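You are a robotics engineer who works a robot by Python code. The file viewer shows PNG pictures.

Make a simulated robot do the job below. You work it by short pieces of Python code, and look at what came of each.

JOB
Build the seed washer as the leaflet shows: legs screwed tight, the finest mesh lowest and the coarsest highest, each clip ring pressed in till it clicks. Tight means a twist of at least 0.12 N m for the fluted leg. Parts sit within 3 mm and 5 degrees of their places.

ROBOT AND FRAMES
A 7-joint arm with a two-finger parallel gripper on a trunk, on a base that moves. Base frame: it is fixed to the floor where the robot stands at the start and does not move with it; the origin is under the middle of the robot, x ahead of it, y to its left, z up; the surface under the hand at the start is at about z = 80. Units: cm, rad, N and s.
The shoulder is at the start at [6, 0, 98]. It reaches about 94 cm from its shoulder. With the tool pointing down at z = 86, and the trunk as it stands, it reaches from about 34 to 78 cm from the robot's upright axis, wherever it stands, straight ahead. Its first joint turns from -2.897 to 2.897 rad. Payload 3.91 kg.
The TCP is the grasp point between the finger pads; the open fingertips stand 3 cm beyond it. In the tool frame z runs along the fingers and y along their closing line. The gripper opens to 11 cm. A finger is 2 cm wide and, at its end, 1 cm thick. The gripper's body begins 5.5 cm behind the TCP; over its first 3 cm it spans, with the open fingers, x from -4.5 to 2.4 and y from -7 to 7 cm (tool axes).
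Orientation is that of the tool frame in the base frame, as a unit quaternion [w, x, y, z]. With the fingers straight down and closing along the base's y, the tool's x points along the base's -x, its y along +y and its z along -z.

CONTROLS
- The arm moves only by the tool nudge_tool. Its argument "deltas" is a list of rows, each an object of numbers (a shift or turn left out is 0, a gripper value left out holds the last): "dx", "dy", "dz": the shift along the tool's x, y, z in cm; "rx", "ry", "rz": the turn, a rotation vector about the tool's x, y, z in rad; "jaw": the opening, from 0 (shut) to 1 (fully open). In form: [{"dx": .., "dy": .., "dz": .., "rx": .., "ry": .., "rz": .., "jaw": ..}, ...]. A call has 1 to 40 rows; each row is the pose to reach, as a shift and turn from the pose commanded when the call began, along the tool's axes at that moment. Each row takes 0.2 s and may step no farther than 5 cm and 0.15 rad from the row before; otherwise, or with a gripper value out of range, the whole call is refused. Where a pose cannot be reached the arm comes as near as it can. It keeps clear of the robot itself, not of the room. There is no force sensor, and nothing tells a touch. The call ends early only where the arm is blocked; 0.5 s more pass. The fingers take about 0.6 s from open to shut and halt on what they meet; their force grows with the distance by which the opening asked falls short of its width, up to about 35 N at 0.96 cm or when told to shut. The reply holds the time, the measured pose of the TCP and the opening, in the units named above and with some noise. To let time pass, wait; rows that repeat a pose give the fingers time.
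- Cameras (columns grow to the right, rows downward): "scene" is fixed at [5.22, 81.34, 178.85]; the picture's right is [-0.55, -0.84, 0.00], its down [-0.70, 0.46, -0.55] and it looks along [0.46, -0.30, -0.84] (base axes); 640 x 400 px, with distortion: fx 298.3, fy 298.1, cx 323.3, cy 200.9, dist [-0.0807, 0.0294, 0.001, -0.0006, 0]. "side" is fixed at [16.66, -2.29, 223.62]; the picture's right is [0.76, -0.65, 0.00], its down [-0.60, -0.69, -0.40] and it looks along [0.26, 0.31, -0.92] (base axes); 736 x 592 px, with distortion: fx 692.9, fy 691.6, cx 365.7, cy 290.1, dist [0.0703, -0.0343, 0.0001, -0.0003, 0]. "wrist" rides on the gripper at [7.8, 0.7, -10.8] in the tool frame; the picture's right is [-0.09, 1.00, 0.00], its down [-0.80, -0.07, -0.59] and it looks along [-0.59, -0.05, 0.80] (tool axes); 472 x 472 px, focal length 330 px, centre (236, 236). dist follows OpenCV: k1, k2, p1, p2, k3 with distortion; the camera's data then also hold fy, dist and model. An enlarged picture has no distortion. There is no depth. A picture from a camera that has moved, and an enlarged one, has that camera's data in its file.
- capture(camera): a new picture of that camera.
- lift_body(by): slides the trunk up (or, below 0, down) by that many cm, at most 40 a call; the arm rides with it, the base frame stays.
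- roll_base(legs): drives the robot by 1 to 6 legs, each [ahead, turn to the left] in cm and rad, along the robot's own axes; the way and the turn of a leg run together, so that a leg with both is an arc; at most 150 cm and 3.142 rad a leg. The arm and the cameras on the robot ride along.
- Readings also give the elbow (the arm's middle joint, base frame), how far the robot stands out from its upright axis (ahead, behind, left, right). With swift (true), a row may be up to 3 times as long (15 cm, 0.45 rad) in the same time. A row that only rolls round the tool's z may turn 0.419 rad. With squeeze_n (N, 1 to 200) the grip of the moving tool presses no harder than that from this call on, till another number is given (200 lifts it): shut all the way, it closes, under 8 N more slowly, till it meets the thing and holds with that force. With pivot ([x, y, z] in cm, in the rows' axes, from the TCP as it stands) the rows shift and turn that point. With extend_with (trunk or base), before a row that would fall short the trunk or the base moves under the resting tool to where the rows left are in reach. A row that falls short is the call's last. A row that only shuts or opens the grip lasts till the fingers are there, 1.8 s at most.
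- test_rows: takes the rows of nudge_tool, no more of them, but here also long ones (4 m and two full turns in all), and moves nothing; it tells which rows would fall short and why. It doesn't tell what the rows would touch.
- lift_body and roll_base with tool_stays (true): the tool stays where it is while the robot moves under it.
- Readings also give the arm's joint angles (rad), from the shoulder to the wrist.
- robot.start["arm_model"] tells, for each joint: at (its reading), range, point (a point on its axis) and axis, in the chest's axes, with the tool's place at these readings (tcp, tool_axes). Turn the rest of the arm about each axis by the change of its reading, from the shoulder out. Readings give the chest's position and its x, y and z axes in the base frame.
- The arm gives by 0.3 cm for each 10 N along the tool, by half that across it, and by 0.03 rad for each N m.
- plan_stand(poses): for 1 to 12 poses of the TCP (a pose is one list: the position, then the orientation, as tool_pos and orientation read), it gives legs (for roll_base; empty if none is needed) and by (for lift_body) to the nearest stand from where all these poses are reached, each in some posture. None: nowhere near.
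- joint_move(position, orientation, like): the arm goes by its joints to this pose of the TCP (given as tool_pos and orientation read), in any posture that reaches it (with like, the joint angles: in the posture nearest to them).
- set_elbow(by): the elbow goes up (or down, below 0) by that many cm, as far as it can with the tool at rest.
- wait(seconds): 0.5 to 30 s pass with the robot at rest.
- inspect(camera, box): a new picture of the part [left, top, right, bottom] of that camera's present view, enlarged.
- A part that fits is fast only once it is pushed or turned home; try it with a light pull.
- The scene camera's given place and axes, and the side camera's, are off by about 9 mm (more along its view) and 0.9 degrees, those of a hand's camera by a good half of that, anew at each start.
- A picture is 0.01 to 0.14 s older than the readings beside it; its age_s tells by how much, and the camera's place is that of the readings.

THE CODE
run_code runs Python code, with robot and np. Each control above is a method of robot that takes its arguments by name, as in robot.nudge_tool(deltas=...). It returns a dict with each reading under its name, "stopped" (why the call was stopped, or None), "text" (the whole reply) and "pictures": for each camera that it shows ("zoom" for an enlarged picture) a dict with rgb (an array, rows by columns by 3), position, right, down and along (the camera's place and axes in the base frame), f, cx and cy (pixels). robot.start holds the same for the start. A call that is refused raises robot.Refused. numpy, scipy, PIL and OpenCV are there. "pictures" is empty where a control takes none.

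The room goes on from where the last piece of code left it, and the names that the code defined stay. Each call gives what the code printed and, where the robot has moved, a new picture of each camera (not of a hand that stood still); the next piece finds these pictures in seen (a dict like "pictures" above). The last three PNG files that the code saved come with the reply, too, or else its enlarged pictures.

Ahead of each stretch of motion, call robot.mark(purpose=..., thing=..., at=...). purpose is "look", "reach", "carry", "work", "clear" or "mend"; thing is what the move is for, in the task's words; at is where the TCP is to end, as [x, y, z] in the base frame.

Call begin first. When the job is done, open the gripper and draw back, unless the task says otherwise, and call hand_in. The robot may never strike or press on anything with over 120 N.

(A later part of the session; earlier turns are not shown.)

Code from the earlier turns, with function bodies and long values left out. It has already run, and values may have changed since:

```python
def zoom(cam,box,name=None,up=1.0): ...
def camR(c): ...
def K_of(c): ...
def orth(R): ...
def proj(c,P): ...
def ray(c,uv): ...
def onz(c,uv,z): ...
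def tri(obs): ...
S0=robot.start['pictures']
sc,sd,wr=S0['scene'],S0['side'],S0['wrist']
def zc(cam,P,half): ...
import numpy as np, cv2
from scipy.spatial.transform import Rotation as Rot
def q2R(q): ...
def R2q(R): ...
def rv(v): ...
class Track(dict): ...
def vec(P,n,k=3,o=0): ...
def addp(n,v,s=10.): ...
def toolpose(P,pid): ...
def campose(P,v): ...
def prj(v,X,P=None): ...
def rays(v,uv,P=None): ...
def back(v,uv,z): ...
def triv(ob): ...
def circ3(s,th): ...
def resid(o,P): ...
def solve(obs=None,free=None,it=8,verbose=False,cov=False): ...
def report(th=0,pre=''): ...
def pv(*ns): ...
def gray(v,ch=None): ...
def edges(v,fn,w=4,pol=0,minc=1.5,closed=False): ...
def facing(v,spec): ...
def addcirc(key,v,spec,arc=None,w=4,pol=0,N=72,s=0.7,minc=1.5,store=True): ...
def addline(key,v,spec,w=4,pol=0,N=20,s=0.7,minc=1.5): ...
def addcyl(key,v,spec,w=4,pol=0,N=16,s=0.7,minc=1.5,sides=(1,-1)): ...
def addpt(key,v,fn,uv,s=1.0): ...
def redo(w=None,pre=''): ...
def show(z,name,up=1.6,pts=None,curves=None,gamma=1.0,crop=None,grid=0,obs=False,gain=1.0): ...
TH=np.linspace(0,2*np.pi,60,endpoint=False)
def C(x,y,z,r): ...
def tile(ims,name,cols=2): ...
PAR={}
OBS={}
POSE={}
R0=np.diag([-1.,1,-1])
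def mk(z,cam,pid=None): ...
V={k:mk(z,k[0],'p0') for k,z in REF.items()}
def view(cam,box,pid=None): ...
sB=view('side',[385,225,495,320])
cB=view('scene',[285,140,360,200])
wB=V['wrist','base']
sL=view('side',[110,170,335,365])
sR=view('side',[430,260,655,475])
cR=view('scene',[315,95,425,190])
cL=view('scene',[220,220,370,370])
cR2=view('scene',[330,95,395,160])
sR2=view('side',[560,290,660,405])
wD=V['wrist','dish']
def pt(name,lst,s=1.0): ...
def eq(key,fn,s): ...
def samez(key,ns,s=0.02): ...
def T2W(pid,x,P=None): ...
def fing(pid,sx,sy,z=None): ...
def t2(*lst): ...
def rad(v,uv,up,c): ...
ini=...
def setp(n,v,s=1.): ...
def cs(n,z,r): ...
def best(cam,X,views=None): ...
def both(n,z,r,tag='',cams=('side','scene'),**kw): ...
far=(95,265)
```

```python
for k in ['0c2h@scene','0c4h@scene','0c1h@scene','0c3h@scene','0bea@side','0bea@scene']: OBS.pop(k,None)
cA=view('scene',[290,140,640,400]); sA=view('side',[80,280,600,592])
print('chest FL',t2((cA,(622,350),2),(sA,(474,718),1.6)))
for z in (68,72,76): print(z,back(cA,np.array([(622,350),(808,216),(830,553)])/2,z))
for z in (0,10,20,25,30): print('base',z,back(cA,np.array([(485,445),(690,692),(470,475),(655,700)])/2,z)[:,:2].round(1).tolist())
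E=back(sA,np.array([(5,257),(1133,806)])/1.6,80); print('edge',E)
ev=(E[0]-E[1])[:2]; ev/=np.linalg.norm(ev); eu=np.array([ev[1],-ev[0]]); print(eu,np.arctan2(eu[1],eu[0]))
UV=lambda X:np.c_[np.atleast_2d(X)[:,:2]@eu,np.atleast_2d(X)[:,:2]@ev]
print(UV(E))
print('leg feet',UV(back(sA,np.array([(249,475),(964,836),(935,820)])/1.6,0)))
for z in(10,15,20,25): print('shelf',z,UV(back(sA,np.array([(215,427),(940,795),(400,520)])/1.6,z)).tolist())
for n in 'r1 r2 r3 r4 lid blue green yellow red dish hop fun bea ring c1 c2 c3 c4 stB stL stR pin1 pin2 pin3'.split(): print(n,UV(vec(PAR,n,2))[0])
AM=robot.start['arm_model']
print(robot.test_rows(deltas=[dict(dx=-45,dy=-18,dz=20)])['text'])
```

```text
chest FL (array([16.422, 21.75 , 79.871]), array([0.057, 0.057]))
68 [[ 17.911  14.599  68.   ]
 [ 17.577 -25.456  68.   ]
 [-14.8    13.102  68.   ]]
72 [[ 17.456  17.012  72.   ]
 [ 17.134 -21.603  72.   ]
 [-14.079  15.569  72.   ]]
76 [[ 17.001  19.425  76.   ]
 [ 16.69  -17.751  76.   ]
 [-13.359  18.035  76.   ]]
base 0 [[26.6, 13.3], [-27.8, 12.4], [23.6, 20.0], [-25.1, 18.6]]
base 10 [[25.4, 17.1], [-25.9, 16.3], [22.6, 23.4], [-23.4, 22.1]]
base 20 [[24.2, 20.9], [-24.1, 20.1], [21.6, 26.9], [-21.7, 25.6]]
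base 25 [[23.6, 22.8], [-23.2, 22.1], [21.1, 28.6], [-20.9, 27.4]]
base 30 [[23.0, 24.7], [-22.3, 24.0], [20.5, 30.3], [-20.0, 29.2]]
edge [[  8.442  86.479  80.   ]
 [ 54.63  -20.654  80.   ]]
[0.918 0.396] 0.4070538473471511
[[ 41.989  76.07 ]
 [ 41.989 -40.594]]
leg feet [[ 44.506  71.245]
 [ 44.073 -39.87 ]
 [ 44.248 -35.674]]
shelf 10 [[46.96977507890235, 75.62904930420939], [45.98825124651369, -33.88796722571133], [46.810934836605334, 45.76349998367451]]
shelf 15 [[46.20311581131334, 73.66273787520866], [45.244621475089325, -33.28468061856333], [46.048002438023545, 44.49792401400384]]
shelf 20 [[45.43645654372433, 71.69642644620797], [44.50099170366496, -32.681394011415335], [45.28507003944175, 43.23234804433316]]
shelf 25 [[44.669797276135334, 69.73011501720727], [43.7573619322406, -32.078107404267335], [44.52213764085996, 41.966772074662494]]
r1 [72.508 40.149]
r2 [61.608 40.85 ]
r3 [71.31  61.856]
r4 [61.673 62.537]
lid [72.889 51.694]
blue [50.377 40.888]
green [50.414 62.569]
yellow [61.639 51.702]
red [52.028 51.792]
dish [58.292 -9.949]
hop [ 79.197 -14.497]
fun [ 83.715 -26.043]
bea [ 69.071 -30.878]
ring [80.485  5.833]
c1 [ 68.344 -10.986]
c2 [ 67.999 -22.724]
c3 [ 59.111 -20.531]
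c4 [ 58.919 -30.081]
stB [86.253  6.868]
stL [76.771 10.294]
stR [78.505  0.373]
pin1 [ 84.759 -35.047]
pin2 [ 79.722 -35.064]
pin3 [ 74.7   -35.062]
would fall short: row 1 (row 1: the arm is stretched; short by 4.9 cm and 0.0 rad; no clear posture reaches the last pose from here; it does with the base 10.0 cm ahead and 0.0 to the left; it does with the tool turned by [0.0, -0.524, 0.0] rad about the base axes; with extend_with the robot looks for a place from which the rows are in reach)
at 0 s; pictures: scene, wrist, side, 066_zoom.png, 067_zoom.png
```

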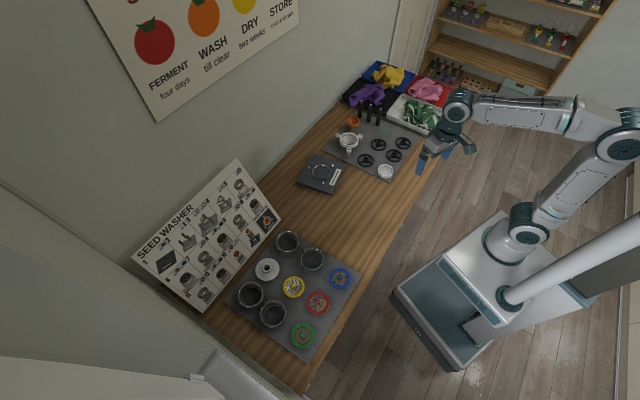

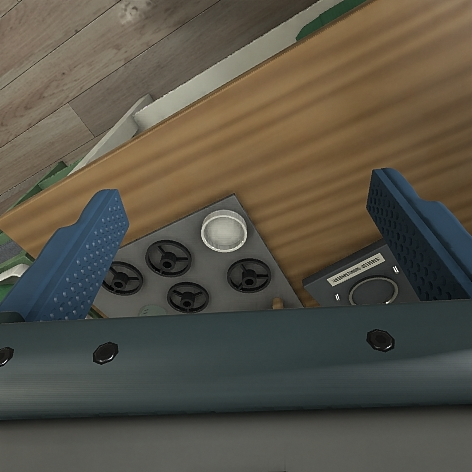

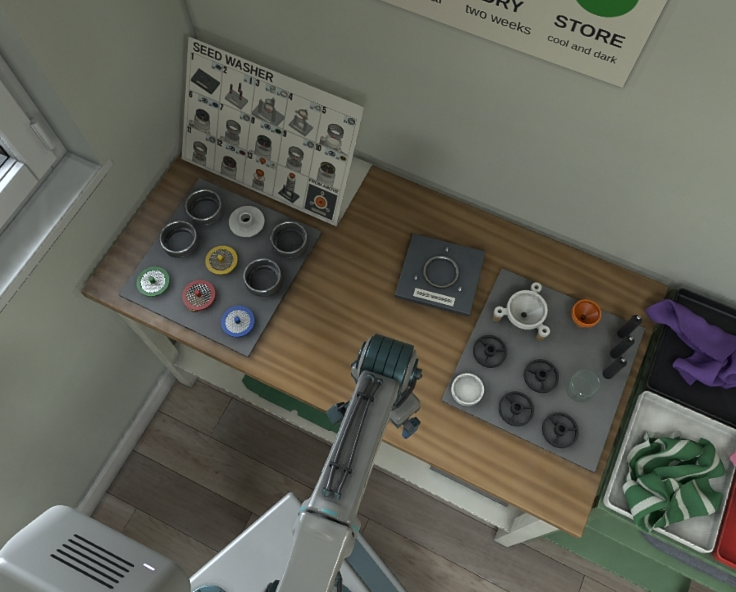

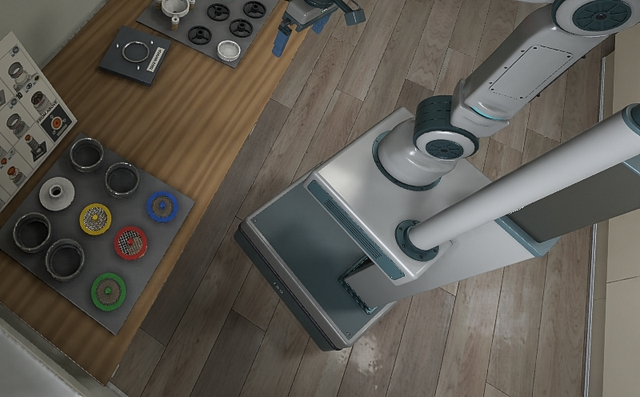

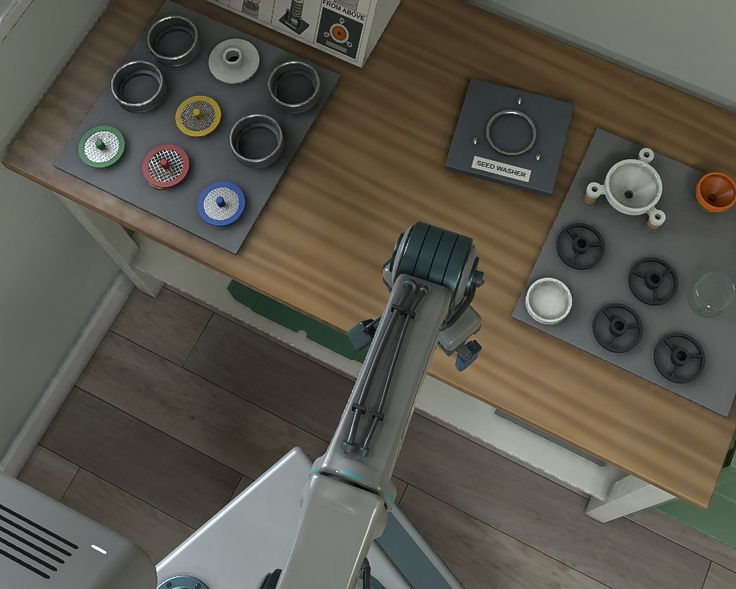

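```python
print('wall behind',UV(onz(sc,[(621,250),(619,330),(617,390)],0)))
LOG=[]
robot.mark(purpose='reach',thing='fluted leg',at=[82.5,-2.6,88.4])
r=robot.roll_base(legs=[[17.2,0.407]]); print(r['text']); LOG.append({k:v for k,v in r.items() if k!='pictures'})
if not r['stopped']:
    r=robot.lift_body(by=9); print(r['text']); LOG.append({k:v for k,v in r.items() if k!='pictures'})
print(UV(np.array(r['robot x, y, heading'])))
```

```text
wall behind [[ -89.587 -103.249]
 [ -92.337  -44.976]
 [ -93.477  -10.962]]
t: 1.8
tool_pos: [44.05, 34.37, 110.53]
orientation: [0.0, -0.196, 0.981, 0.001]
opening: 10.99
joint angles: [-0.543, -0.073, -0.012, 1.895, -0.002, 1.319, 0.531]
elbow: [23.07, 6.47, 136.06]
trunk travel left (down, up): [-42.5, 18.5]
robot x, y, heading: [16.41, 3.33, 0.399]
stands out: [42.3, 25.6, 27.2, 25.8]
chest position: [16.92, 3.48, 97.99]
chest axes: [[0.9223, 0.3865, -0.0002], [-0.3865, 0.9223, -0.0002], [0.0001, 0.0002, 1.0]]
t: 3.5
tool_pos: [44.19, 34.37, 119.4]
orientation: [0.0, -0.196, 0.981, 0.001]
opening: 10.99
joint angles: [-0.541, -0.073, -0.012, 1.892, -0.002, 1.321, 0.529]
elbow: [22.97, 6.58, 144.88]
trunk travel left (down, up): [-51.5, 9.5]
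robot x, y, heading: [16.41, 3.33, 0.399]
stands out: [42.3, 25.6, 27.2, 25.8]
chest position: [17.02, 3.58, 106.91]
chest axes: [[0.9223, 0.3865, 0.0], [-0.3865, 0.9223, -0.0002], [0.0, 0.0002, 1.0]]
[[16.388 -3.439]]
at 3 s; pictures: scene, wrist, side
```

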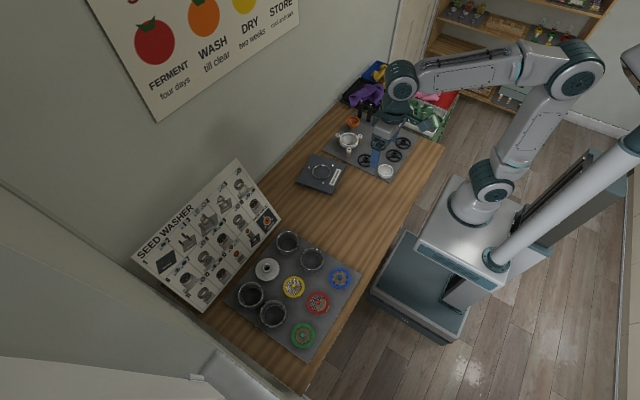

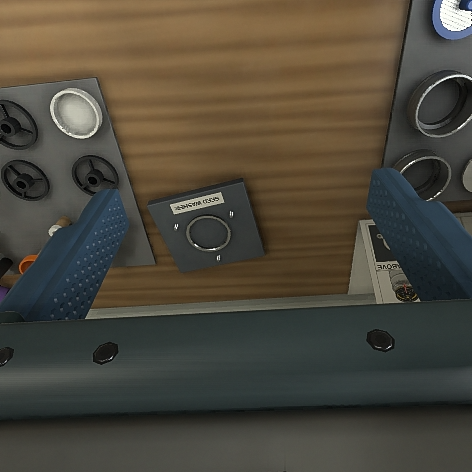

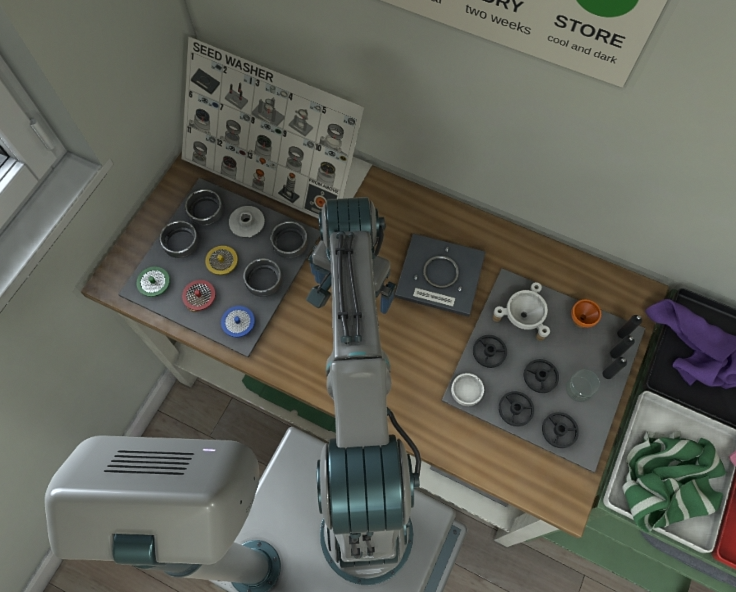

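```python
def Rz(a): return rv([0,0,a])
def Rdown(psi): return Rz(psi)@R0
def yaw(R): return np.arctan2(-R[1,0],-R[0,0])
OPEN={}
def wmask(v,opening):
    H,W=v['rgb'].shape[:2]; m=np.full((H,W),255,np.uint8); h=opening/2
    def hull(pts):
        uv=prj(v,T2W(v['pid'],pts)); cv2.fillConvexPoly(m,cv2.convexHull(np.clip(uv,-3e4,3e4).astype(np.int32)),0)
    for s in(-1,1):
        hull([[x,s*y,z] for x in(-1.08,1.08) for y in(h-.08,h+1.1) for z in(3.08,-5)])
        hull([[x,s*y,z] for x in(-1.08,1.08) for y in(h-.08,h+1.75) for z in(1.1,-5)])
    # body edge, from the plain picture
    a=(np.array([[-50,322],[520,291],[520,520],[-50,520]])-236)/329.9*v['f']+[v['cx'],v['cy']]
    cv2.fillConvexPoly(m,a.astype(np.int32),0); v['mask']=m; return v
RAW={'side':dict(f=692.9,cx=365.7,cy=290.1),'scene':dict(f=298.3,cx=323.3,cy=200.9),'wrist':dict(f=329.9,cx=236.,cy=236.)}
def look(cam,X,rad,pid=None):
    "enlarged view about world point X, rad cm to each side"
    v=dict(RAW[cam],cam=cam,pid=pid); p,R=campose(PAR,v); q=(np.array(X,float)-p)@R
    if q[2]<1: return None
    if cam=='wrist': uv=prj(v,np.array(X,float))[0]
    else: uv=proj(dict(S0[cam],position=p,right=R[:,0],down=R[:,1],along=R[:,2]),X)[0]
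    H,W=S0[cam]['rgb'].shape[:2]; hv=max(rad/q[2]*v['f'],H/12); hu=hv*W/H
    if not(-hu/2<uv[0]<W+hu/2 and -hv/2<uv[1]<H+hv/2): return None
    hv=min(hv,H/2); hu=min(hu,W/2)
    u0=np.clip(uv[0]-hu,0,W-2*hu); v0=np.clip(uv[1]-hv,0,H-2*hv)
    z=view(cam,np.round([u0,v0,u0+2*hu,v0+2*hv]),pid)
    if cam=='wrist': wmask(z,OPEN[pid])
    return z
def X3(n,z): return np.array([PAR[n+'.0'],PAR[n+'.1'],PAR[z] if isinstance(z,str) else z])
def addlabel(tag,v,w=4):
    for i in range(4):
        a,b=f'lab{i+1}',f'lab{(i+1)%4+1}'
        addline(f'{tag}lab{i}',v,lambda P,a=a,b=b:(vec(P,a)*.9+.1*vec(P,b),vec(P,a)*.1+.9*vec(P,b)),w=w,N=16 if i%2==0 else 6,minc=8)
POSE['p1']=(np.array([44.14,34.37,119.45]),Rdown(0.3955)); addp('p1',np.zeros(6),[.05,.05,.05,.001,.001,.0015]); OPEN['p1']=11
W1={}
for n,z,r_,pol in [('ring','riZ','riR',-1),('dish','diZ','diR',-1),('c1','clZ','clR',1),('c2','clZ','clR',1),('c3','clZ','clR',1),('r2','svZ','svR',0),('blue','meZ','meR',0)]:
    v=look('wrist',X3(n,z),8.5 if n=='ring' else 5.5,'p1'); W1[n]=v
    addcirc(f'1{n}',v,cs(n,z,r_),arc=None if n=='ring' else far,pol=pol,w=10)
addlabel('1',W1['ring'],8)
tile([show(v,None,.8,obs=True,gamma=.7) for v in W1.values()],'a.png',4)
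solve(); redo(4,'1'); solve(); redo(3,'1')
addlabel('0s',sB,3); addlabel('0c',cB,3); addlabel('0w',wB,3); solve()
report(.6,'1'); pv('side','scene','he','p0','p1','ring','riZ','mR1','pin3','r3','fh','fz')
```

```text
side [-0.297  0.475 -0.815 -0.005 -0.002  0.002] +- [0.193 0.223 0.344 0.002 0.001 0.002]
scene [0.18  0.363 0.269 0.014 0.014 0.006] +- [0.177 0.202 0.218 0.001 0.001 0.001]
he [-0.365 -0.293  0.856  0.002 -0.008 -0.005] +- [0.037 0.025 0.068 0.001 0.002 0.001]
p0 [ 0.003  0.022 -0.055  0.    -0.    -0.   ] +- [0.041 0.043 0.04  0.001 0.001 0.001]
p1 [-0.003 -0.025  0.055 -0.001 -0.     0.001] +- [0.041 0.043 0.041 0.001 0.001 0.001]
ring [71.509 37.192] +- [0.136 0.079]
riZ [82.368] +- [0.15]
mR1 [52.051 15.92  80.414] +- [0.112 0.079 0.184]
pin3 [82.332 -2.586 90.504] +- [0.18  0.129 0.15 ]
r3 [41.004 84.938] +- [0.114 0.192]
fh [5.528] +- [0.024]
fz [2.981] +- [0.039]
at 3 s; pictures: a.png
```

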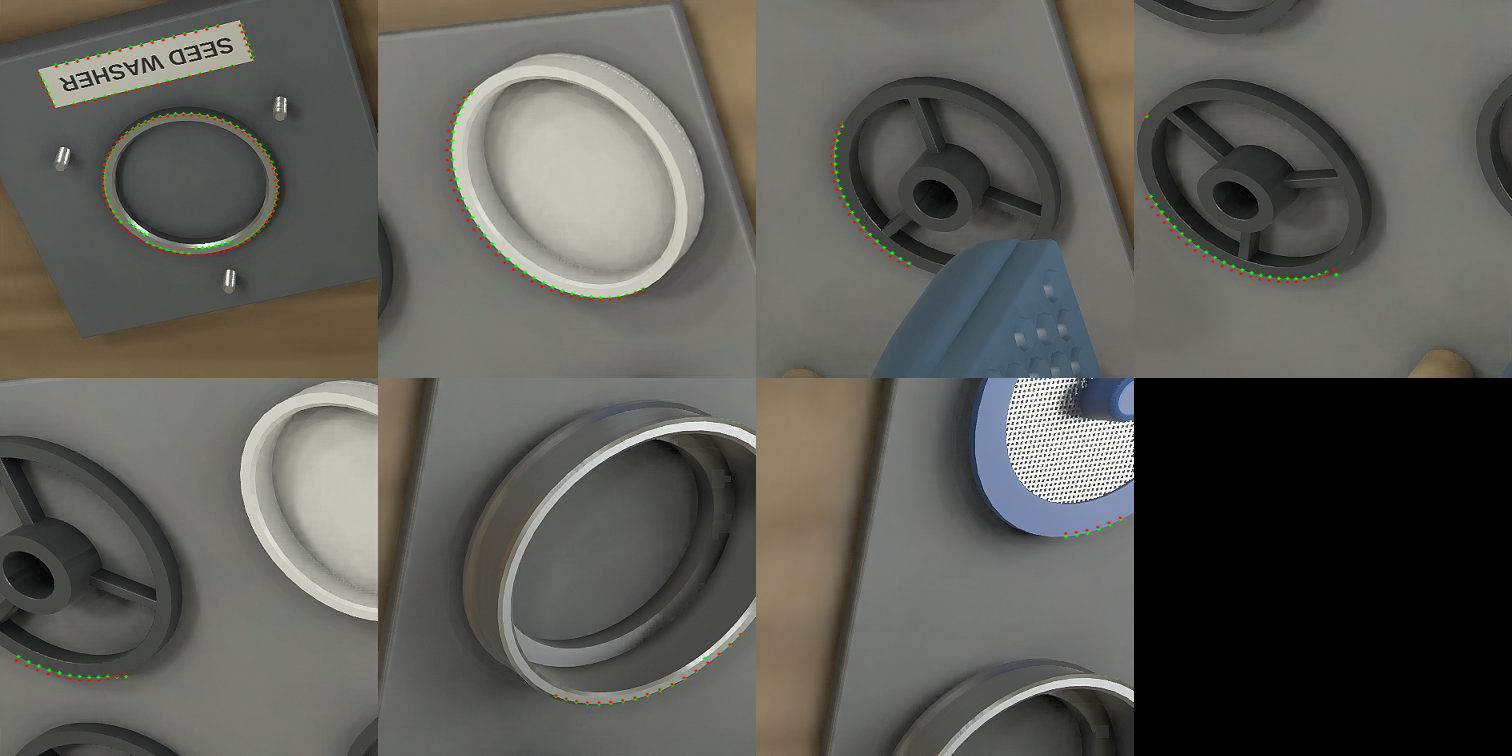

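```python
MOT=r'''
def Rpose(psi,tilt=(0,0)): return rv([tilt[0],tilt[1],0])@Rdown(psi)
def wp(p=None,psi=None,jaw=None,v=20.,b=0.,tilt=None,w=0.68): return dict(p=p,psi=psi,jaw=jaw,v=v,b=b,tilt=tilt,w=w)
def plan(wps,acc=35.):
    "state: x y z psi tiltx tilty jaw(cm)"
    S=[ST.copy()]
    for w in wps:
        s=S[-1].copy()
        if w['p'] is not None: s[:3]=w['p']
        if w['psi'] is not None: s[3]=w['psi']
        if w['tilt'] is not None: s[4:6]=w['tilt']
        if w['jaw'] is not None: s[6]=w['jaw']
        S.append(s)
    L=lambda d:max(np.linalg.norm(d[:3]),6*np.linalg.norm(d[3:6]),0.3*abs(d[6]),1e-6)
    pts=[S[0]]; vs=[wps[0]['v']]; ws=[wps[0]['w']]; cur=S[0]; stops=[0]
    for i,w in enumerate(wps):
        A,B=S[i],S[i+1]; last=i==len(wps)-1
        if w['b']>0 and not last:
            Cn=S[i+2]; fa=min(w['b']/L(B-A),1.0 if i==0 else .5); fb=min(w['b']/L(Cn-B),.8 if i==len(wps)-2 else .5)
            a=B+(A-B)*fa; c=B+(Cn-B)*fb
        else: a=B; c=None
        n=max(2,int(L(a-cur)/0.05))
        for t in np.linspace(0,1,n)[1:]: pts.append(cur+(a-cur)*t); vs.append(w['v']); ws.append(w['w'])
        cur=a
        if c is not None:
            for t in np.linspace(0,1,80)[1:]:
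                pts.append((1-t)**2*a+2*t*(1-t)*B+t*t*c); vs.append(w['v']*(1-t)+t*wps[i+1]['v']); ws.append(min(w['w'],wps[i+1]['w']))
            cur=c
        else: stops.append(len(pts)-1)
    pts=np.array(pts); d=np.diff(pts,axis=0); ds=np.array([L(x) for x in d])
    tmin=np.maximum.reduce([np.linalg.norm(d[:,:3],axis=1)/np.array(vs[1:]),np.linalg.norm(d[:,3:6],axis=1)/np.array(ws[1:]),np.abs(d[:,6])/12,ds/50])
    vm=np.r_[0,ds/tmin]; vm[stops]=0.3
    for i in range(1,len(vm)): vm[i]=min(vm[i],np.sqrt(vm[i-1]**2+2*acc*ds[i-1]))
    for i in range(len(vm)-2,-1,-1): vm[i]=min(vm[i],np.sqrt(vm[i+1]**2+2*acc*ds[i]))
    T=np.r_[0,np.cumsum(np.maximum(2*ds/(vm[1:]+vm[:-1]+1e-9),tmin))]; n=int(np.ceil(T[-1]/0.2-1e-6))
    tt=np.linspace(0,T[-1],n+1)[1:]
    return np.stack([np.interp(tt,T,pts[:,j]) for j in range(7)],1)
def torows(SS):
    p,R=ST[:3],Rpose(ST[3],ST[4:6]); rows=[]; prev=ST; acc=0
    for s in SS:
        d=R.T@(s[:3]-p); r=Rot.from_matrix(R.T@Rpose(s[3],s[4:6])).as_rotvec()
        if np.allclose(s[4:6],ST[4:6]) and np.allclose(s[4:6],0): r=np.array([0,0,ST[3]-s[3]])
        row=dict(dx=d[0],dy=d[1],dz=d[2],rx=r[0],ry=r[1],rz=r[2])
        if abs(s[6]-prev[6])>1e-9: row['jaw']=float(np.clip(s[6]/11,0,1))
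        rows.append({k:round(float(x),5) for k,x in row.items()}); prev=s
    return rows
def run(SS,free=True,quiet=False,**kw):
    global ST,last
    SS=np.atleast_2d(np.array(SS,float))
    while len(SS):
        n=len(SS) if len(SS)<=40 else int(np.ceil(len(SS)/np.ceil(len(SS)/40)))
        r=robot.nudge_tool(deltas=torows(SS[:n]),**kw); ST=SS[n-1].copy(); SS=SS[n:]; last=r
        e=np.array(r['tool_pos'])-ST[:3]; er=Rot.from_matrix(q2R(r['orientation'])@Rpose(ST[3],ST[4:6]).T).as_rotvec()
        LOG.append(dict({k:v for k,v in r.items() if k!='pictures'},ST=ST.copy(),e=e,er=er,free=free,stand=STAND))
        if not quiet: print(f"t={r['t']} cmd {ST[:4]} err {e} rot(mrad) {(er*1000).round(1)} open {r['opening']} q {r['joint angles']} chest z {r['chest position'][2]}")
        if r['stopped'] or 'short' in r['text']: print('!!',r['text']); raise RuntimeError('stopped')
    return r
def go(*wps,**kw): return run(plan(list(wps)),**kw)
def test(*wps):
    SS=plan(list(wps)); k=max(1,int(np.ceil(len(SS)/40))); SS=SS[::-1][::k][::-1]
    t=robot.test_rows(deltas=torows(SS))['text']; print(len(SS)*k,'rows:',t); return t
def grip(cm,**kw):
    s=ST.copy(); s[6]=cm; return run([s],**kw)
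def here(pid,sp=.04,sr=.001,use='mix'):
    r=LOG[-1]; e,er=r['e'],r['er']; k={'mix':.5,'read':1,'cmd':0}[use]
    POSE[pid]=(ST[:3]+k*e,rv(k*er)@Rpose(ST[3],ST[4:6])); addp(pid,np.zeros(6),[sp]*3+[sr]*3); OPEN[pid]=r['opening']; return pid
'''
exec(MOT); open('mot.py','w').write(MOT)
STAND='A'
p1,R1=toolpose(PAR,'p1'); ST=np.r_[p1,yaw(R1),0,0,11.]; print(ST)
PSI0=0.407
L3=vec(PAR,'pin3',2)
W=[wp([*L3,102],PSI0,4.4,b=12),wp([*L3,95.0],v=10)]
test(*W)
robot.mark(purpose='reach',thing='fluted leg',at=[*L3,88.4])
r=go(*W)
```

```text
[ 44.137  34.346 119.505   0.397   0.      0.     11.   ]
19 rows: every row is in reach
t=7.6 cmd [82.332 -2.586 95.     0.407] err [-0.122 -0.014  0.01 ] rot(mrad) [ 0.8 -3.9 -0. ] open 4.48 q [0.316, 0.794, -0.356, 1.393, 0.297, 1.005, -0.742] chest z 107.04
at 8 s; pictures: scene, wrist, side
```

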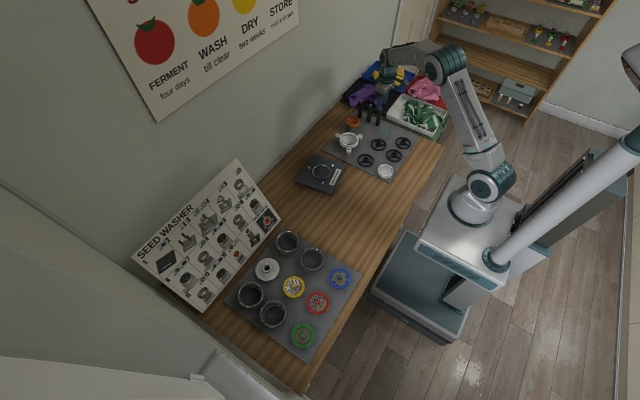

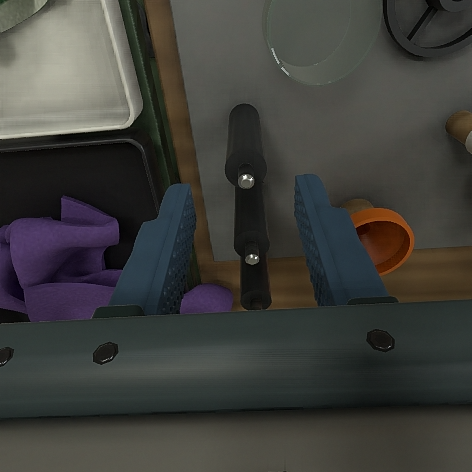

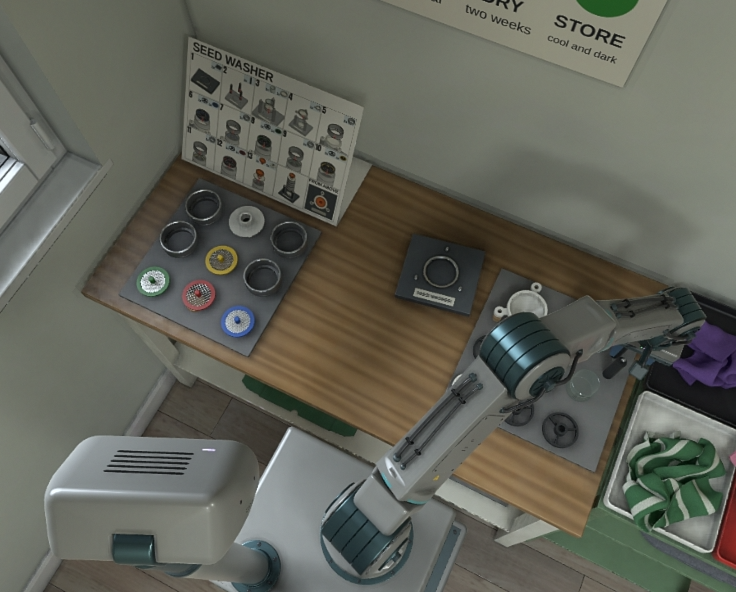

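```python
here('p2',.05,.0012,'read')
for i in (1,2,3): setp(f'leg{i}',vec(PAR,f'pin{i}',2),5)
setp('zm',80.41,1); setp('lgZ',89.1,1); setp('lgR',1.07,1)
v=look('wrist',X3('leg3',87),5.0,'p2'); W2={'leg':v}
cv=[C(*X3('leg3',z),r) for z,r in [(80.41,1.07),(89.1,1.07),(90.5,.35)]]
vf=look('wrist',X3('fun','fuZ'),5,'p2'); vb=look('wrist',X3('bea',83),6,'p2'); W2['fun']=vf; W2['bea']=vb
show(v,'a.png',2.2,curves=cv,gamma=.55,grid=50)
tile([show(vf,None,1.4,curves=[C(*X3('fun','fuZ'),PAR['fuR'])],gamma=.7),show(vb,None,1.4,curves=[C(*X3('bea','beZ'),2.75),C(*X3('bea','zm'),2.75)],gamma=.7,grid=50)],'b.png')
```

```text
at 8 s; pictures: a.png, b.png
```

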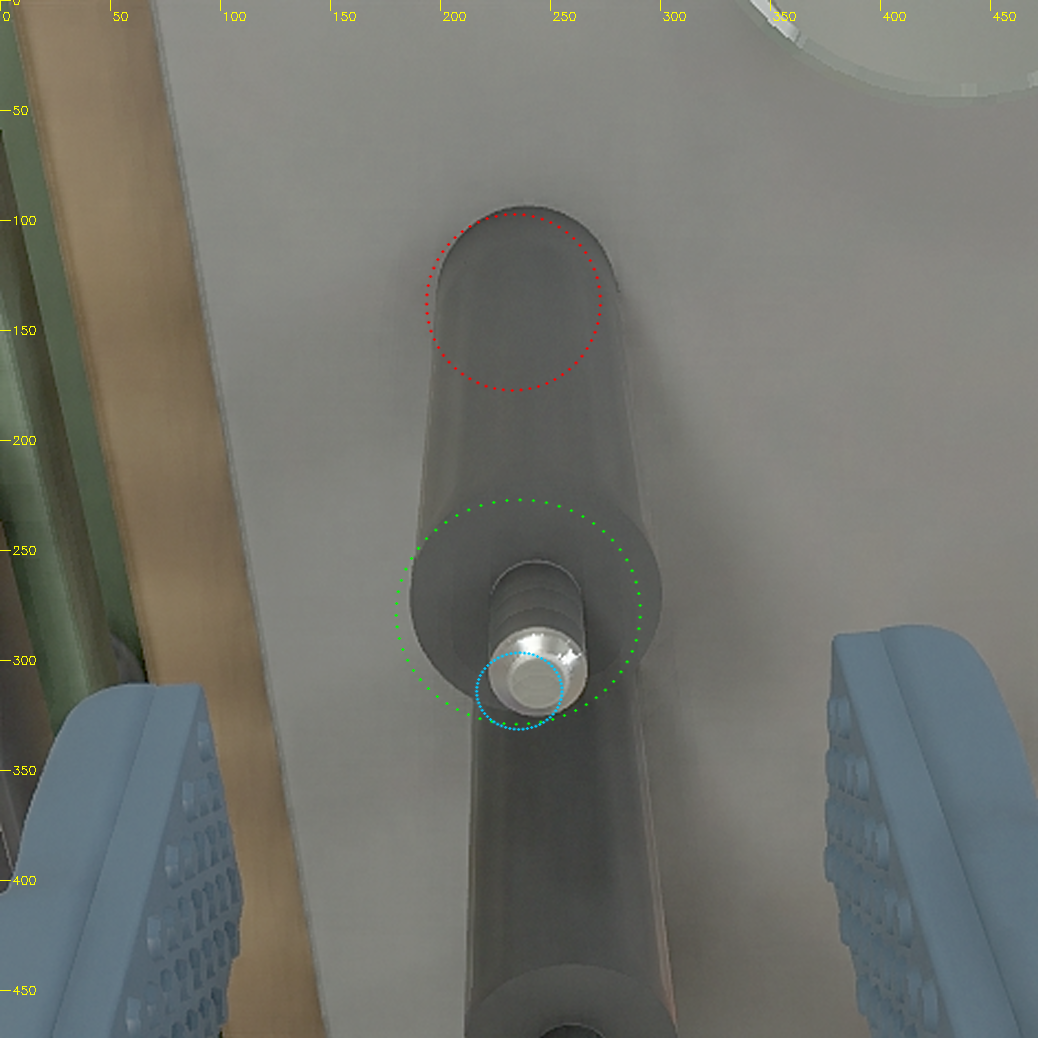

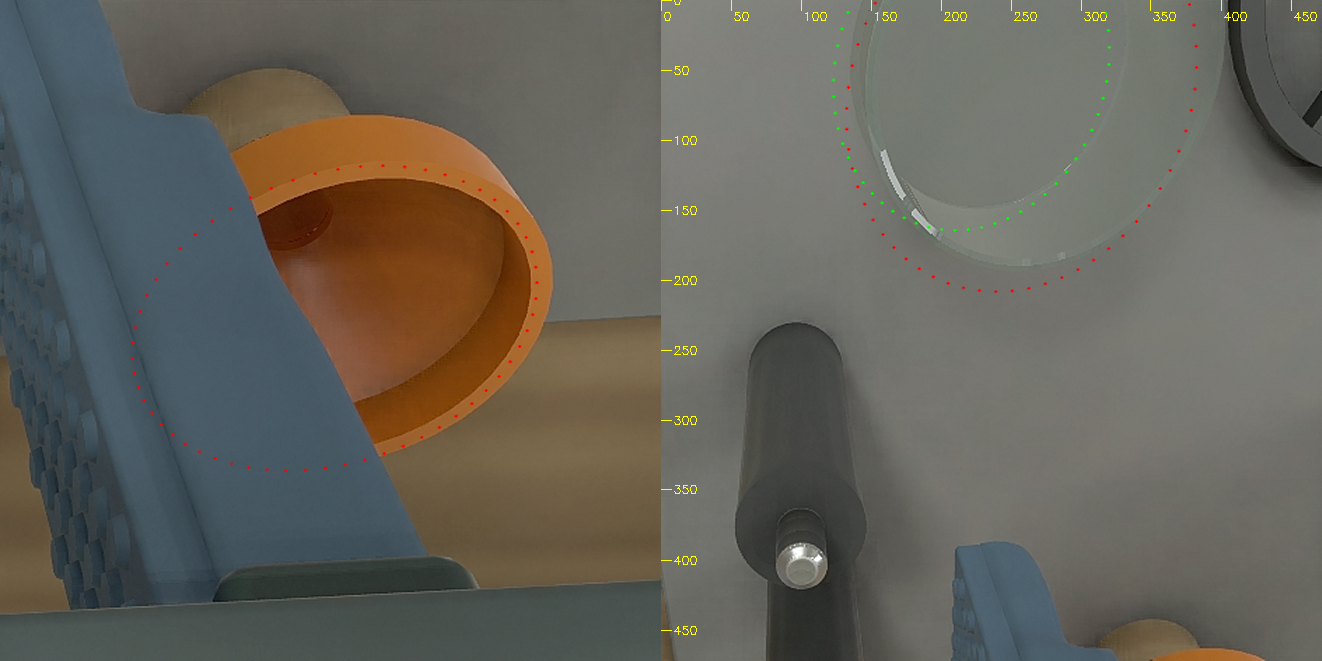

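```python
v=W2['leg']
addpt('2pin3',v,lambda P:vec(P,'pin3'),np.array([539.5,683])/2.2,1.5)
for i in (1,2,3): eq(f'legpin{i}',lambda P,i=i:vec(P,f'leg{i}',2)-vec(P,f'pin{i}',2),.015)
eq('zmeq',lambda P:P['zm']-P['mR1.2'],.06)
def fing2(pid,sx,sy,op): return lambda P:T2W(pid,[sx*P['fw'],sy*(P['fh']-5.5+op/2),P['fz']],P)
addpt('2fl',v,fing2('p2',1,-1,4.42),np.array([203,684])/2.2,2.5); addpt('2fr',v,fing2('p2',1,1,4.42),np.array([832,635])/2.2,2.5)
solve()
addcirc('2fun',W2['fun'],cs('fun','fuZ','fuR'),arc=(100,260),w=8)
addcirc('2legb',v,cs('leg3','zm','lgR'),arc=(-70,70),w=6,pol=1); addcirc('2legt',v,cs('leg3','lgZ','lgR'),arc=[(90,140),(220,270)],w=6,pol=1)
addcyl('2legs',v,lambda P:((P['leg3.0'],P['leg3.1'],81.5),(P['leg3.0'],P['leg3.1'],88),P['lgR']),w=6,pol=1)
setp('pnR',.39,.1); addcirc('2pinb',v,cs('leg3','lgZ','pnR'),arc=(-70,70),w=5)
v2=look('wrist',X3('leg2',89),3.0,'p2'); W2['leg2']=v2
for i in (1,2,3):
    for nm,vv in (('s',V['side','Rb']),('c',V['scene','Ra'])):
        addcirc(f'0legb{i}{nm}',vv,cs(f'leg{i}','zm','lgR'),arc=(-70,70),w=3,pol=1)
    addcirc(f'0legt{i}',V['side','Rb'],cs(f'leg{i}','lgZ','lgR'),arc=[(90,140),(220,270)],w=3,pol=1)
solve(); redo(3,'2'); redo(2,'0leg'); solve()
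report(.8,'2'); pv('side','scene','he','p0','p1','p2','ring','riZ','zm','leg3','leg2','leg1','pin3','lgR','lgZ','pnR','fh','fz')
tile([show(v,None,1.5,obs=True,gamma=.55),show(v2,None,1.5,curves=[C(*X3('leg2','lgZ'),PAR['lgR']),C(*X3('leg2',PAR['pin2.2']),.22)],gamma=.55)],'a.png')
```

```text
2fl pt 2 1.85
2fr pt 2 1.98
2legsR cur 13 1.42
side [-0.301  0.441 -1.145 -0.004 -0.003  0.002] +- [0.163 0.139 0.155 0.001 0.001 0.001]
scene [0.28  0.175 0.2   0.013 0.014 0.006] +- [0.124 0.122 0.127 0.001 0.001 0.001]
he [-0.351 -0.304  0.831  0.002 -0.007 -0.005] +- [0.032 0.017 0.062 0.001 0.001 0.001]
p0 [ 0.005  0.034 -0.052  0.001 -0.    -0.   ] +- [0.037 0.039 0.037 0.001 0.001 0.001]
p1 [-0.02  -0.024  0.041 -0.001  0.     0.001] +- [0.039 0.04  0.036 0.001 0.001 0.001]
p2 [ 0.015 -0.013  0.004 -0.    -0.    -0.   ] +- [0.046 0.045 0.041 0.001 0.001 0.001]
ring [71.361 37.194] +- [0.057 0.047]
riZ [82.502] +- [0.084]
zm [80.679] +- [0.085]
leg3 [82.146 -2.505] +- [0.061 0.045]
leg2 [86.741 -0.521] +- [0.066 0.047]
leg1 [91.333  1.461] +- [0.069 0.049]
pin3 [82.15  -2.498 90.608] +- [0.063 0.046 0.085]
lgR [1.089] +- [0.005]
lgZ [89.184] +- [0.083]
pnR [0.38] +- [0.008]
fh [5.541] +- [0.021]
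fz [2.986] +- [0.039]
at 8 s; pictures: a.png
```

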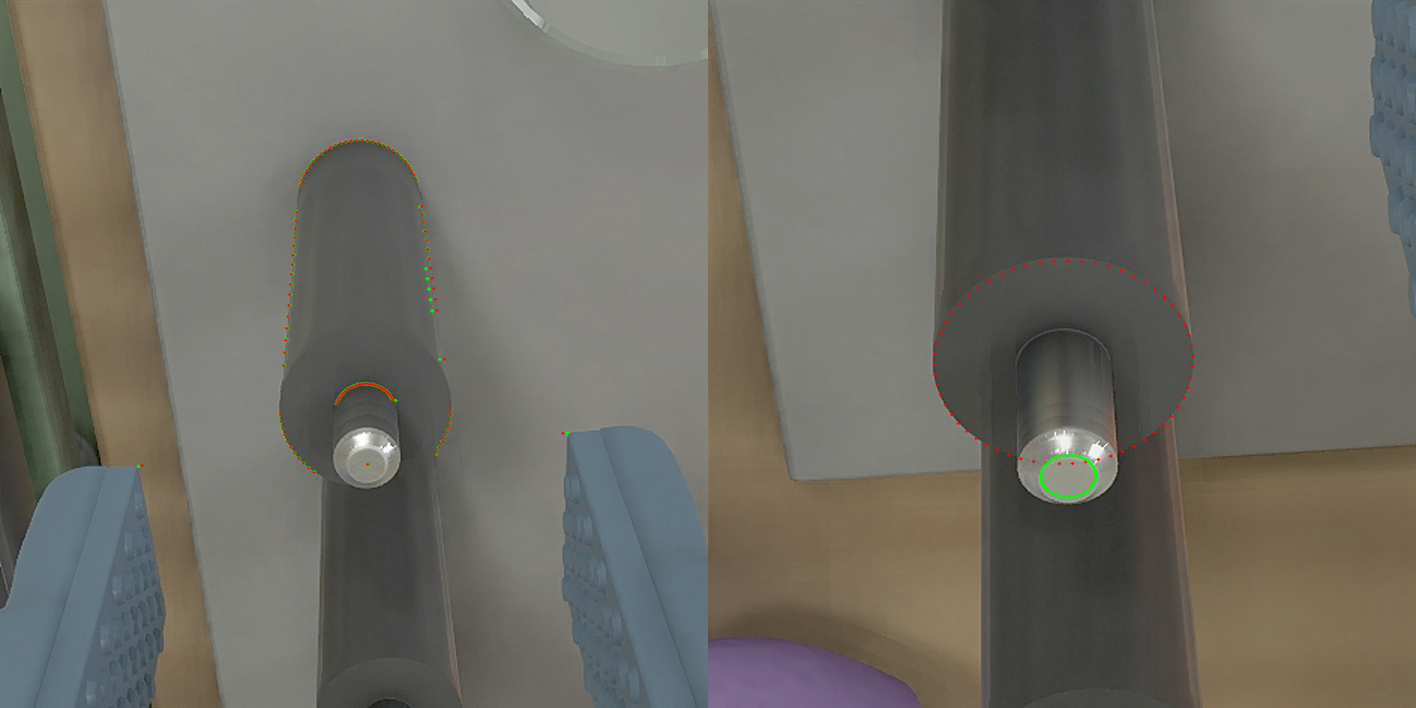

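```python
L3=vec(PAR,'leg3',2)
r=go(wp([L3[0]+.08,L3[1]+.01,88.0],v=8))
here('p3',.05,.0012,'read')
v=look('wrist',X3('leg3',87),5.0,'p3'); W3={'leg':v}
show(v,'a.png',1.6,curves=[C(*X3('leg3',z),r_) for z,r_ in [('zm',PAR['lgR']),('lgZ',PAR['lgR']),(PAR['pin3.2'],.22)]],gamma=.55,grid=50)
```

```text
t=9.3 cmd [82.226 -2.495 88.     0.407] err [-0.126  0.105  0.1  ] rot(mrad) [ 0.8 -3.9  1.9] open 4.48 q [0.333, 0.888, -0.319, 1.426, 0.321, 0.874, -0.759] chest z 107.04
at 9 s; pictures: scene, wrist, side, a.png
```

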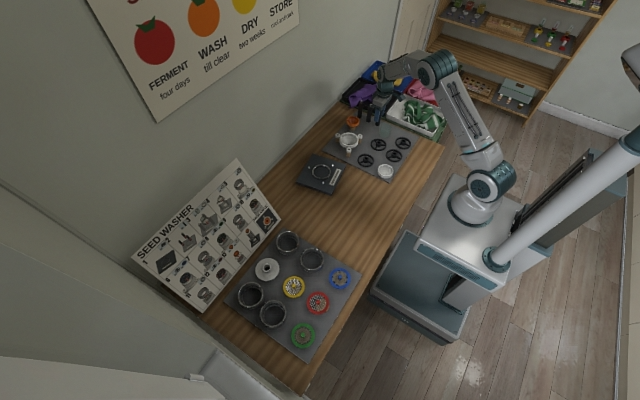

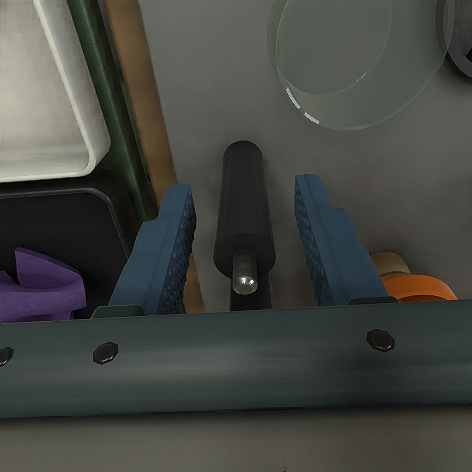

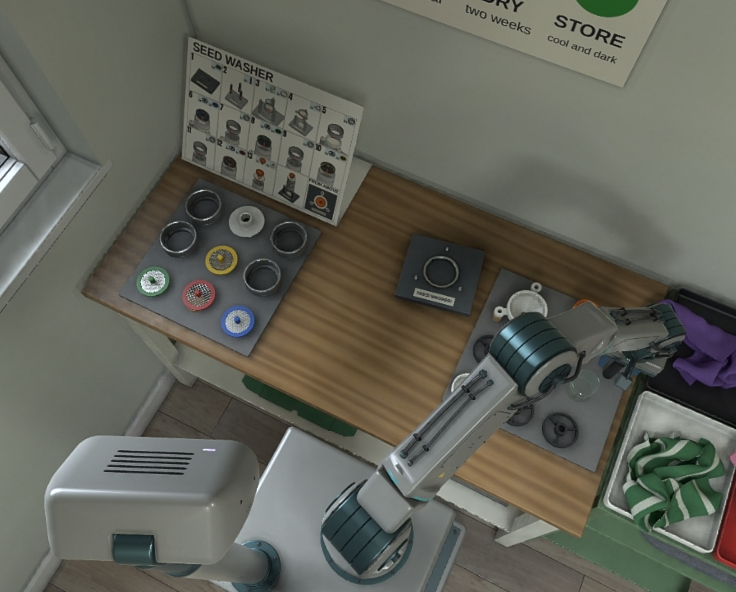

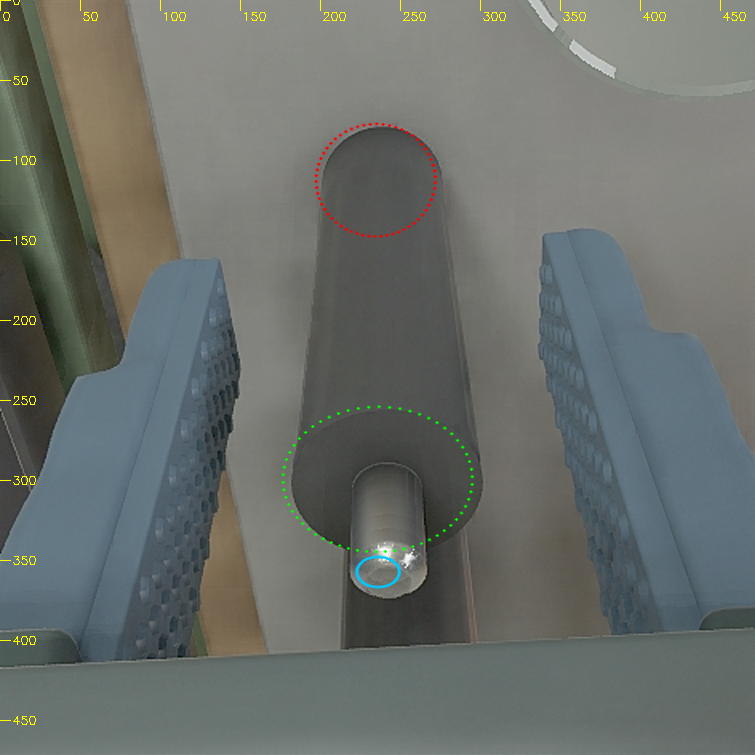

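```python
v=W3['leg']
addcirc('3legb',v,cs('leg3','zm','lgR'),arc=(-70,70),w=8,pol=1); addcirc('3legt',v,cs('leg3','lgZ','lgR'),arc=[(85,140),(220,275)],w=8,pol=1)
addcirc('3pinb',v,cs('leg3','lgZ','pnR'),arc=(-70,70),w=8)
addcirc('2leg2t',W2['leg2'],cs('leg2','lgZ','lgR'),arc=[(-120,120)],w=4); addcirc('2pin2b',W2['leg2'],cs('leg2','lgZ','pnR'),arc=(-70,70),w=4)
solve(); redo(3,'3'); solve(); report(.8,'3')
pv('he','p2','p3','leg3','zm','lgZ','lgR')
def inT(pid,X): p,R=toolpose(PAR,pid); return (np.array(X)-p)@R
print('leg in tool',inT('p3',X3('leg3',87)))
for k in (2,3): p,R=toolpose(PAR,f'p{k}'); print(p-LOG[k]['ST'][:3],1000*Rot.from_matrix(R@Rdown(.407).T).as_rotvec())
W3['bea']=look('wrist',X3('bea',83),6,'p3')
```

```text
he [-0.354 -0.308  0.832  0.002 -0.007 -0.006] +- [0.032 0.015 0.062 0.001 0.001 0.001]
p2 [ 0.01   0.043  0.029 -0.001  0.001  0.   ] +- [0.035 0.034 0.033 0.001 0.001 0.001]
p3 [-0.009 -0.063 -0.039 -0.    -0.001 -0.   ] +- [0.035 0.034 0.035 0.001 0.001 0.001]
leg3 [82.128 -2.455] +- [0.048 0.034]
zm [80.732] +- [0.077]
lgZ [89.191] +- [0.071]
lgR [1.096] +- [0.003]
leg in tool [-0.028 -0.015  1.061]
[-0.113  0.029  0.039] [ 0.315 -3.442  0.023]
[-0.135  0.043  0.061] [ 0.495 -4.369  1.913]
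at 9 s; pictures: 090_zoom.png
```

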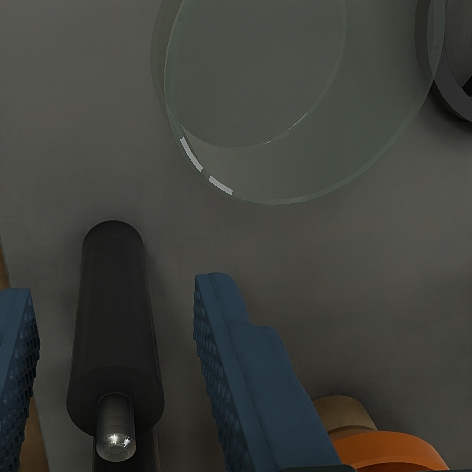

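```python
r=grip(0,squeeze_n=15)
SB=vec(PAR,'stB'); print(SB)
W=[wp([ST[0],ST[1],97.5],v=12,b=5),wp([SB[0]+.1,SB[1]-.03,97.5],psi=3.15,b=5,w=.72),wp([SB[0]+.1,SB[1]-.03,94.0],v=8)]
t=test(*W)
if 'every row' in t and 1.8<r['opening']<2.4:
    robot.mark(purpose='carry',thing='fluted leg',at=[SB[0],SB[1],90.2])
    r=go(*W)
```

```text
t=10.8 cmd [82.226 -2.495 88.     0.407] err [-0.096  0.125  0.05 ] rot(mrad) [ 0.8 -3.9  1.9] open 2.13 q [0.333, 0.89, -0.319, 1.424, 0.321, 0.874, -0.759] chest z 107.04
[76.192 40.418 83.088]
25 rows: every row is in reach
t=16.2 cmd [76.292 40.388 94.     3.15 ] err [-0.252  0.252  0.01 ] rot(mrad) [ 0.  -2.  -2.4] open 2.13 q [-0.021, 0.89, 0.29, 1.211, -0.257, 1.072, -2.421] chest z 106.95
at 16 s; pictures: scene, wrist, side
```

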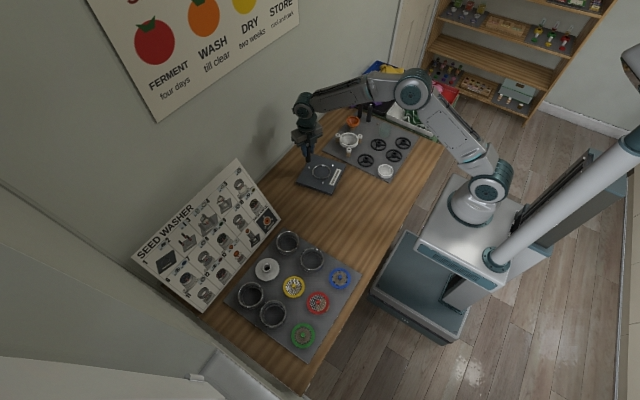

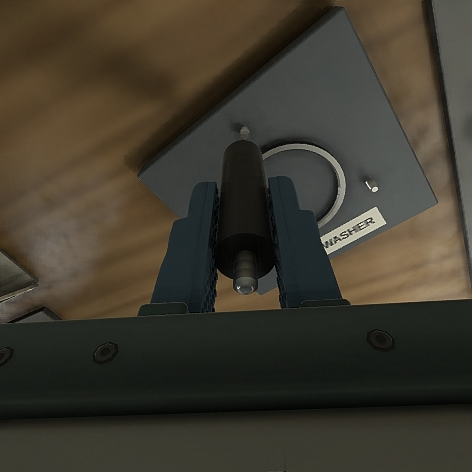

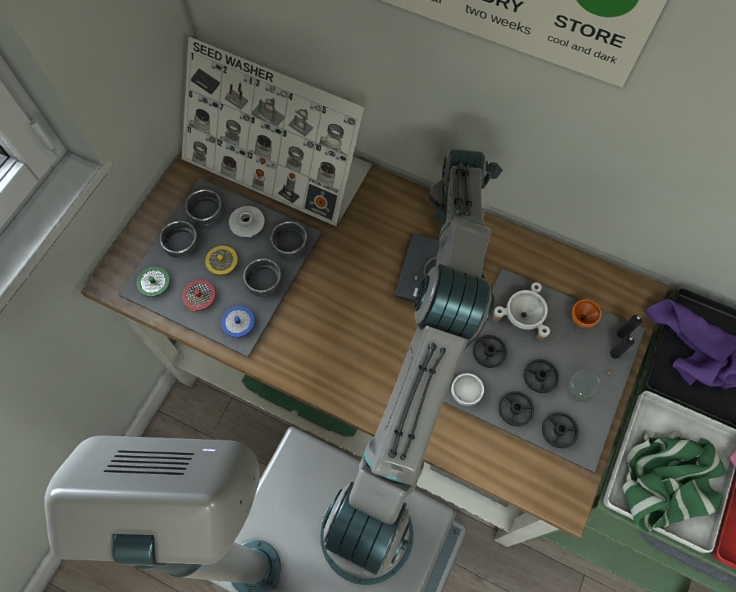

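```python
here('p4',.05,.0012,'read')
setp('bZ',PAR['lab1.2']-.01,1); eq('bZeq',lambda P:P['bZ']-P['lab1.2']+.01,.02); setp('stRr',.3,.1)
def held(n,pid,dz,r):
    "circle on a held part: n.0..2 = origin in the tool frame, n.3,4 = tilt; dz above the origin"
    def f(P):
        p,R=toolpose(P,pid); Rl=R@rv([P[n+'.3'],P[n+'.4'],0])@R0
        z=P[dz] if isinstance(dz,str) else (dz(P) if callable(dz) else dz)
        return (p+R@vec(P,n)+Rl[:,2]*z,P[r] if isinstance(r,str) else r,Rl)
    return f
addp('h1',[0,0,7.33,0,0],[.2,.03,.3,.01,.02]); lgH=lambda P:P['lgZ']-P['zm']
vs=look('wrist',X3('stB',83.5),2.5,'p4'); vl=look('wrist',T2W('p4',[0,0,1]),4.5,'p4'); vr=look('wrist',X3('ring','riZ'),8,'p4'); vR=look('wrist',X3('stR',82.5),2.5,'p4'); vc=look('scene',X3('stB',87),6)
cv=[C(*X3('stB','bZ'),.3),C(*X3('stB',PAR['stB.2']),.18),circ3(held('h1','p4',0,'lgR')(PAR),TH),circ3(held('h1','p4',lgH,'lgR')(PAR),TH),C(*X3('ring','riZ'),PAR['riR']),C(*X3('stR','bZ'),.3),C(*X3('stR',PAR['stR.2']),.18)]
tile([show(x,None,1.3,curves=cv,gamma=.6,grid=50) for x in (vs,vl,vr,vR)],'a.png'); show(vc,'b.png',1.8,curves=cv,gamma=.6)
```

```text
at 16 s; pictures: a.png, b.png
```

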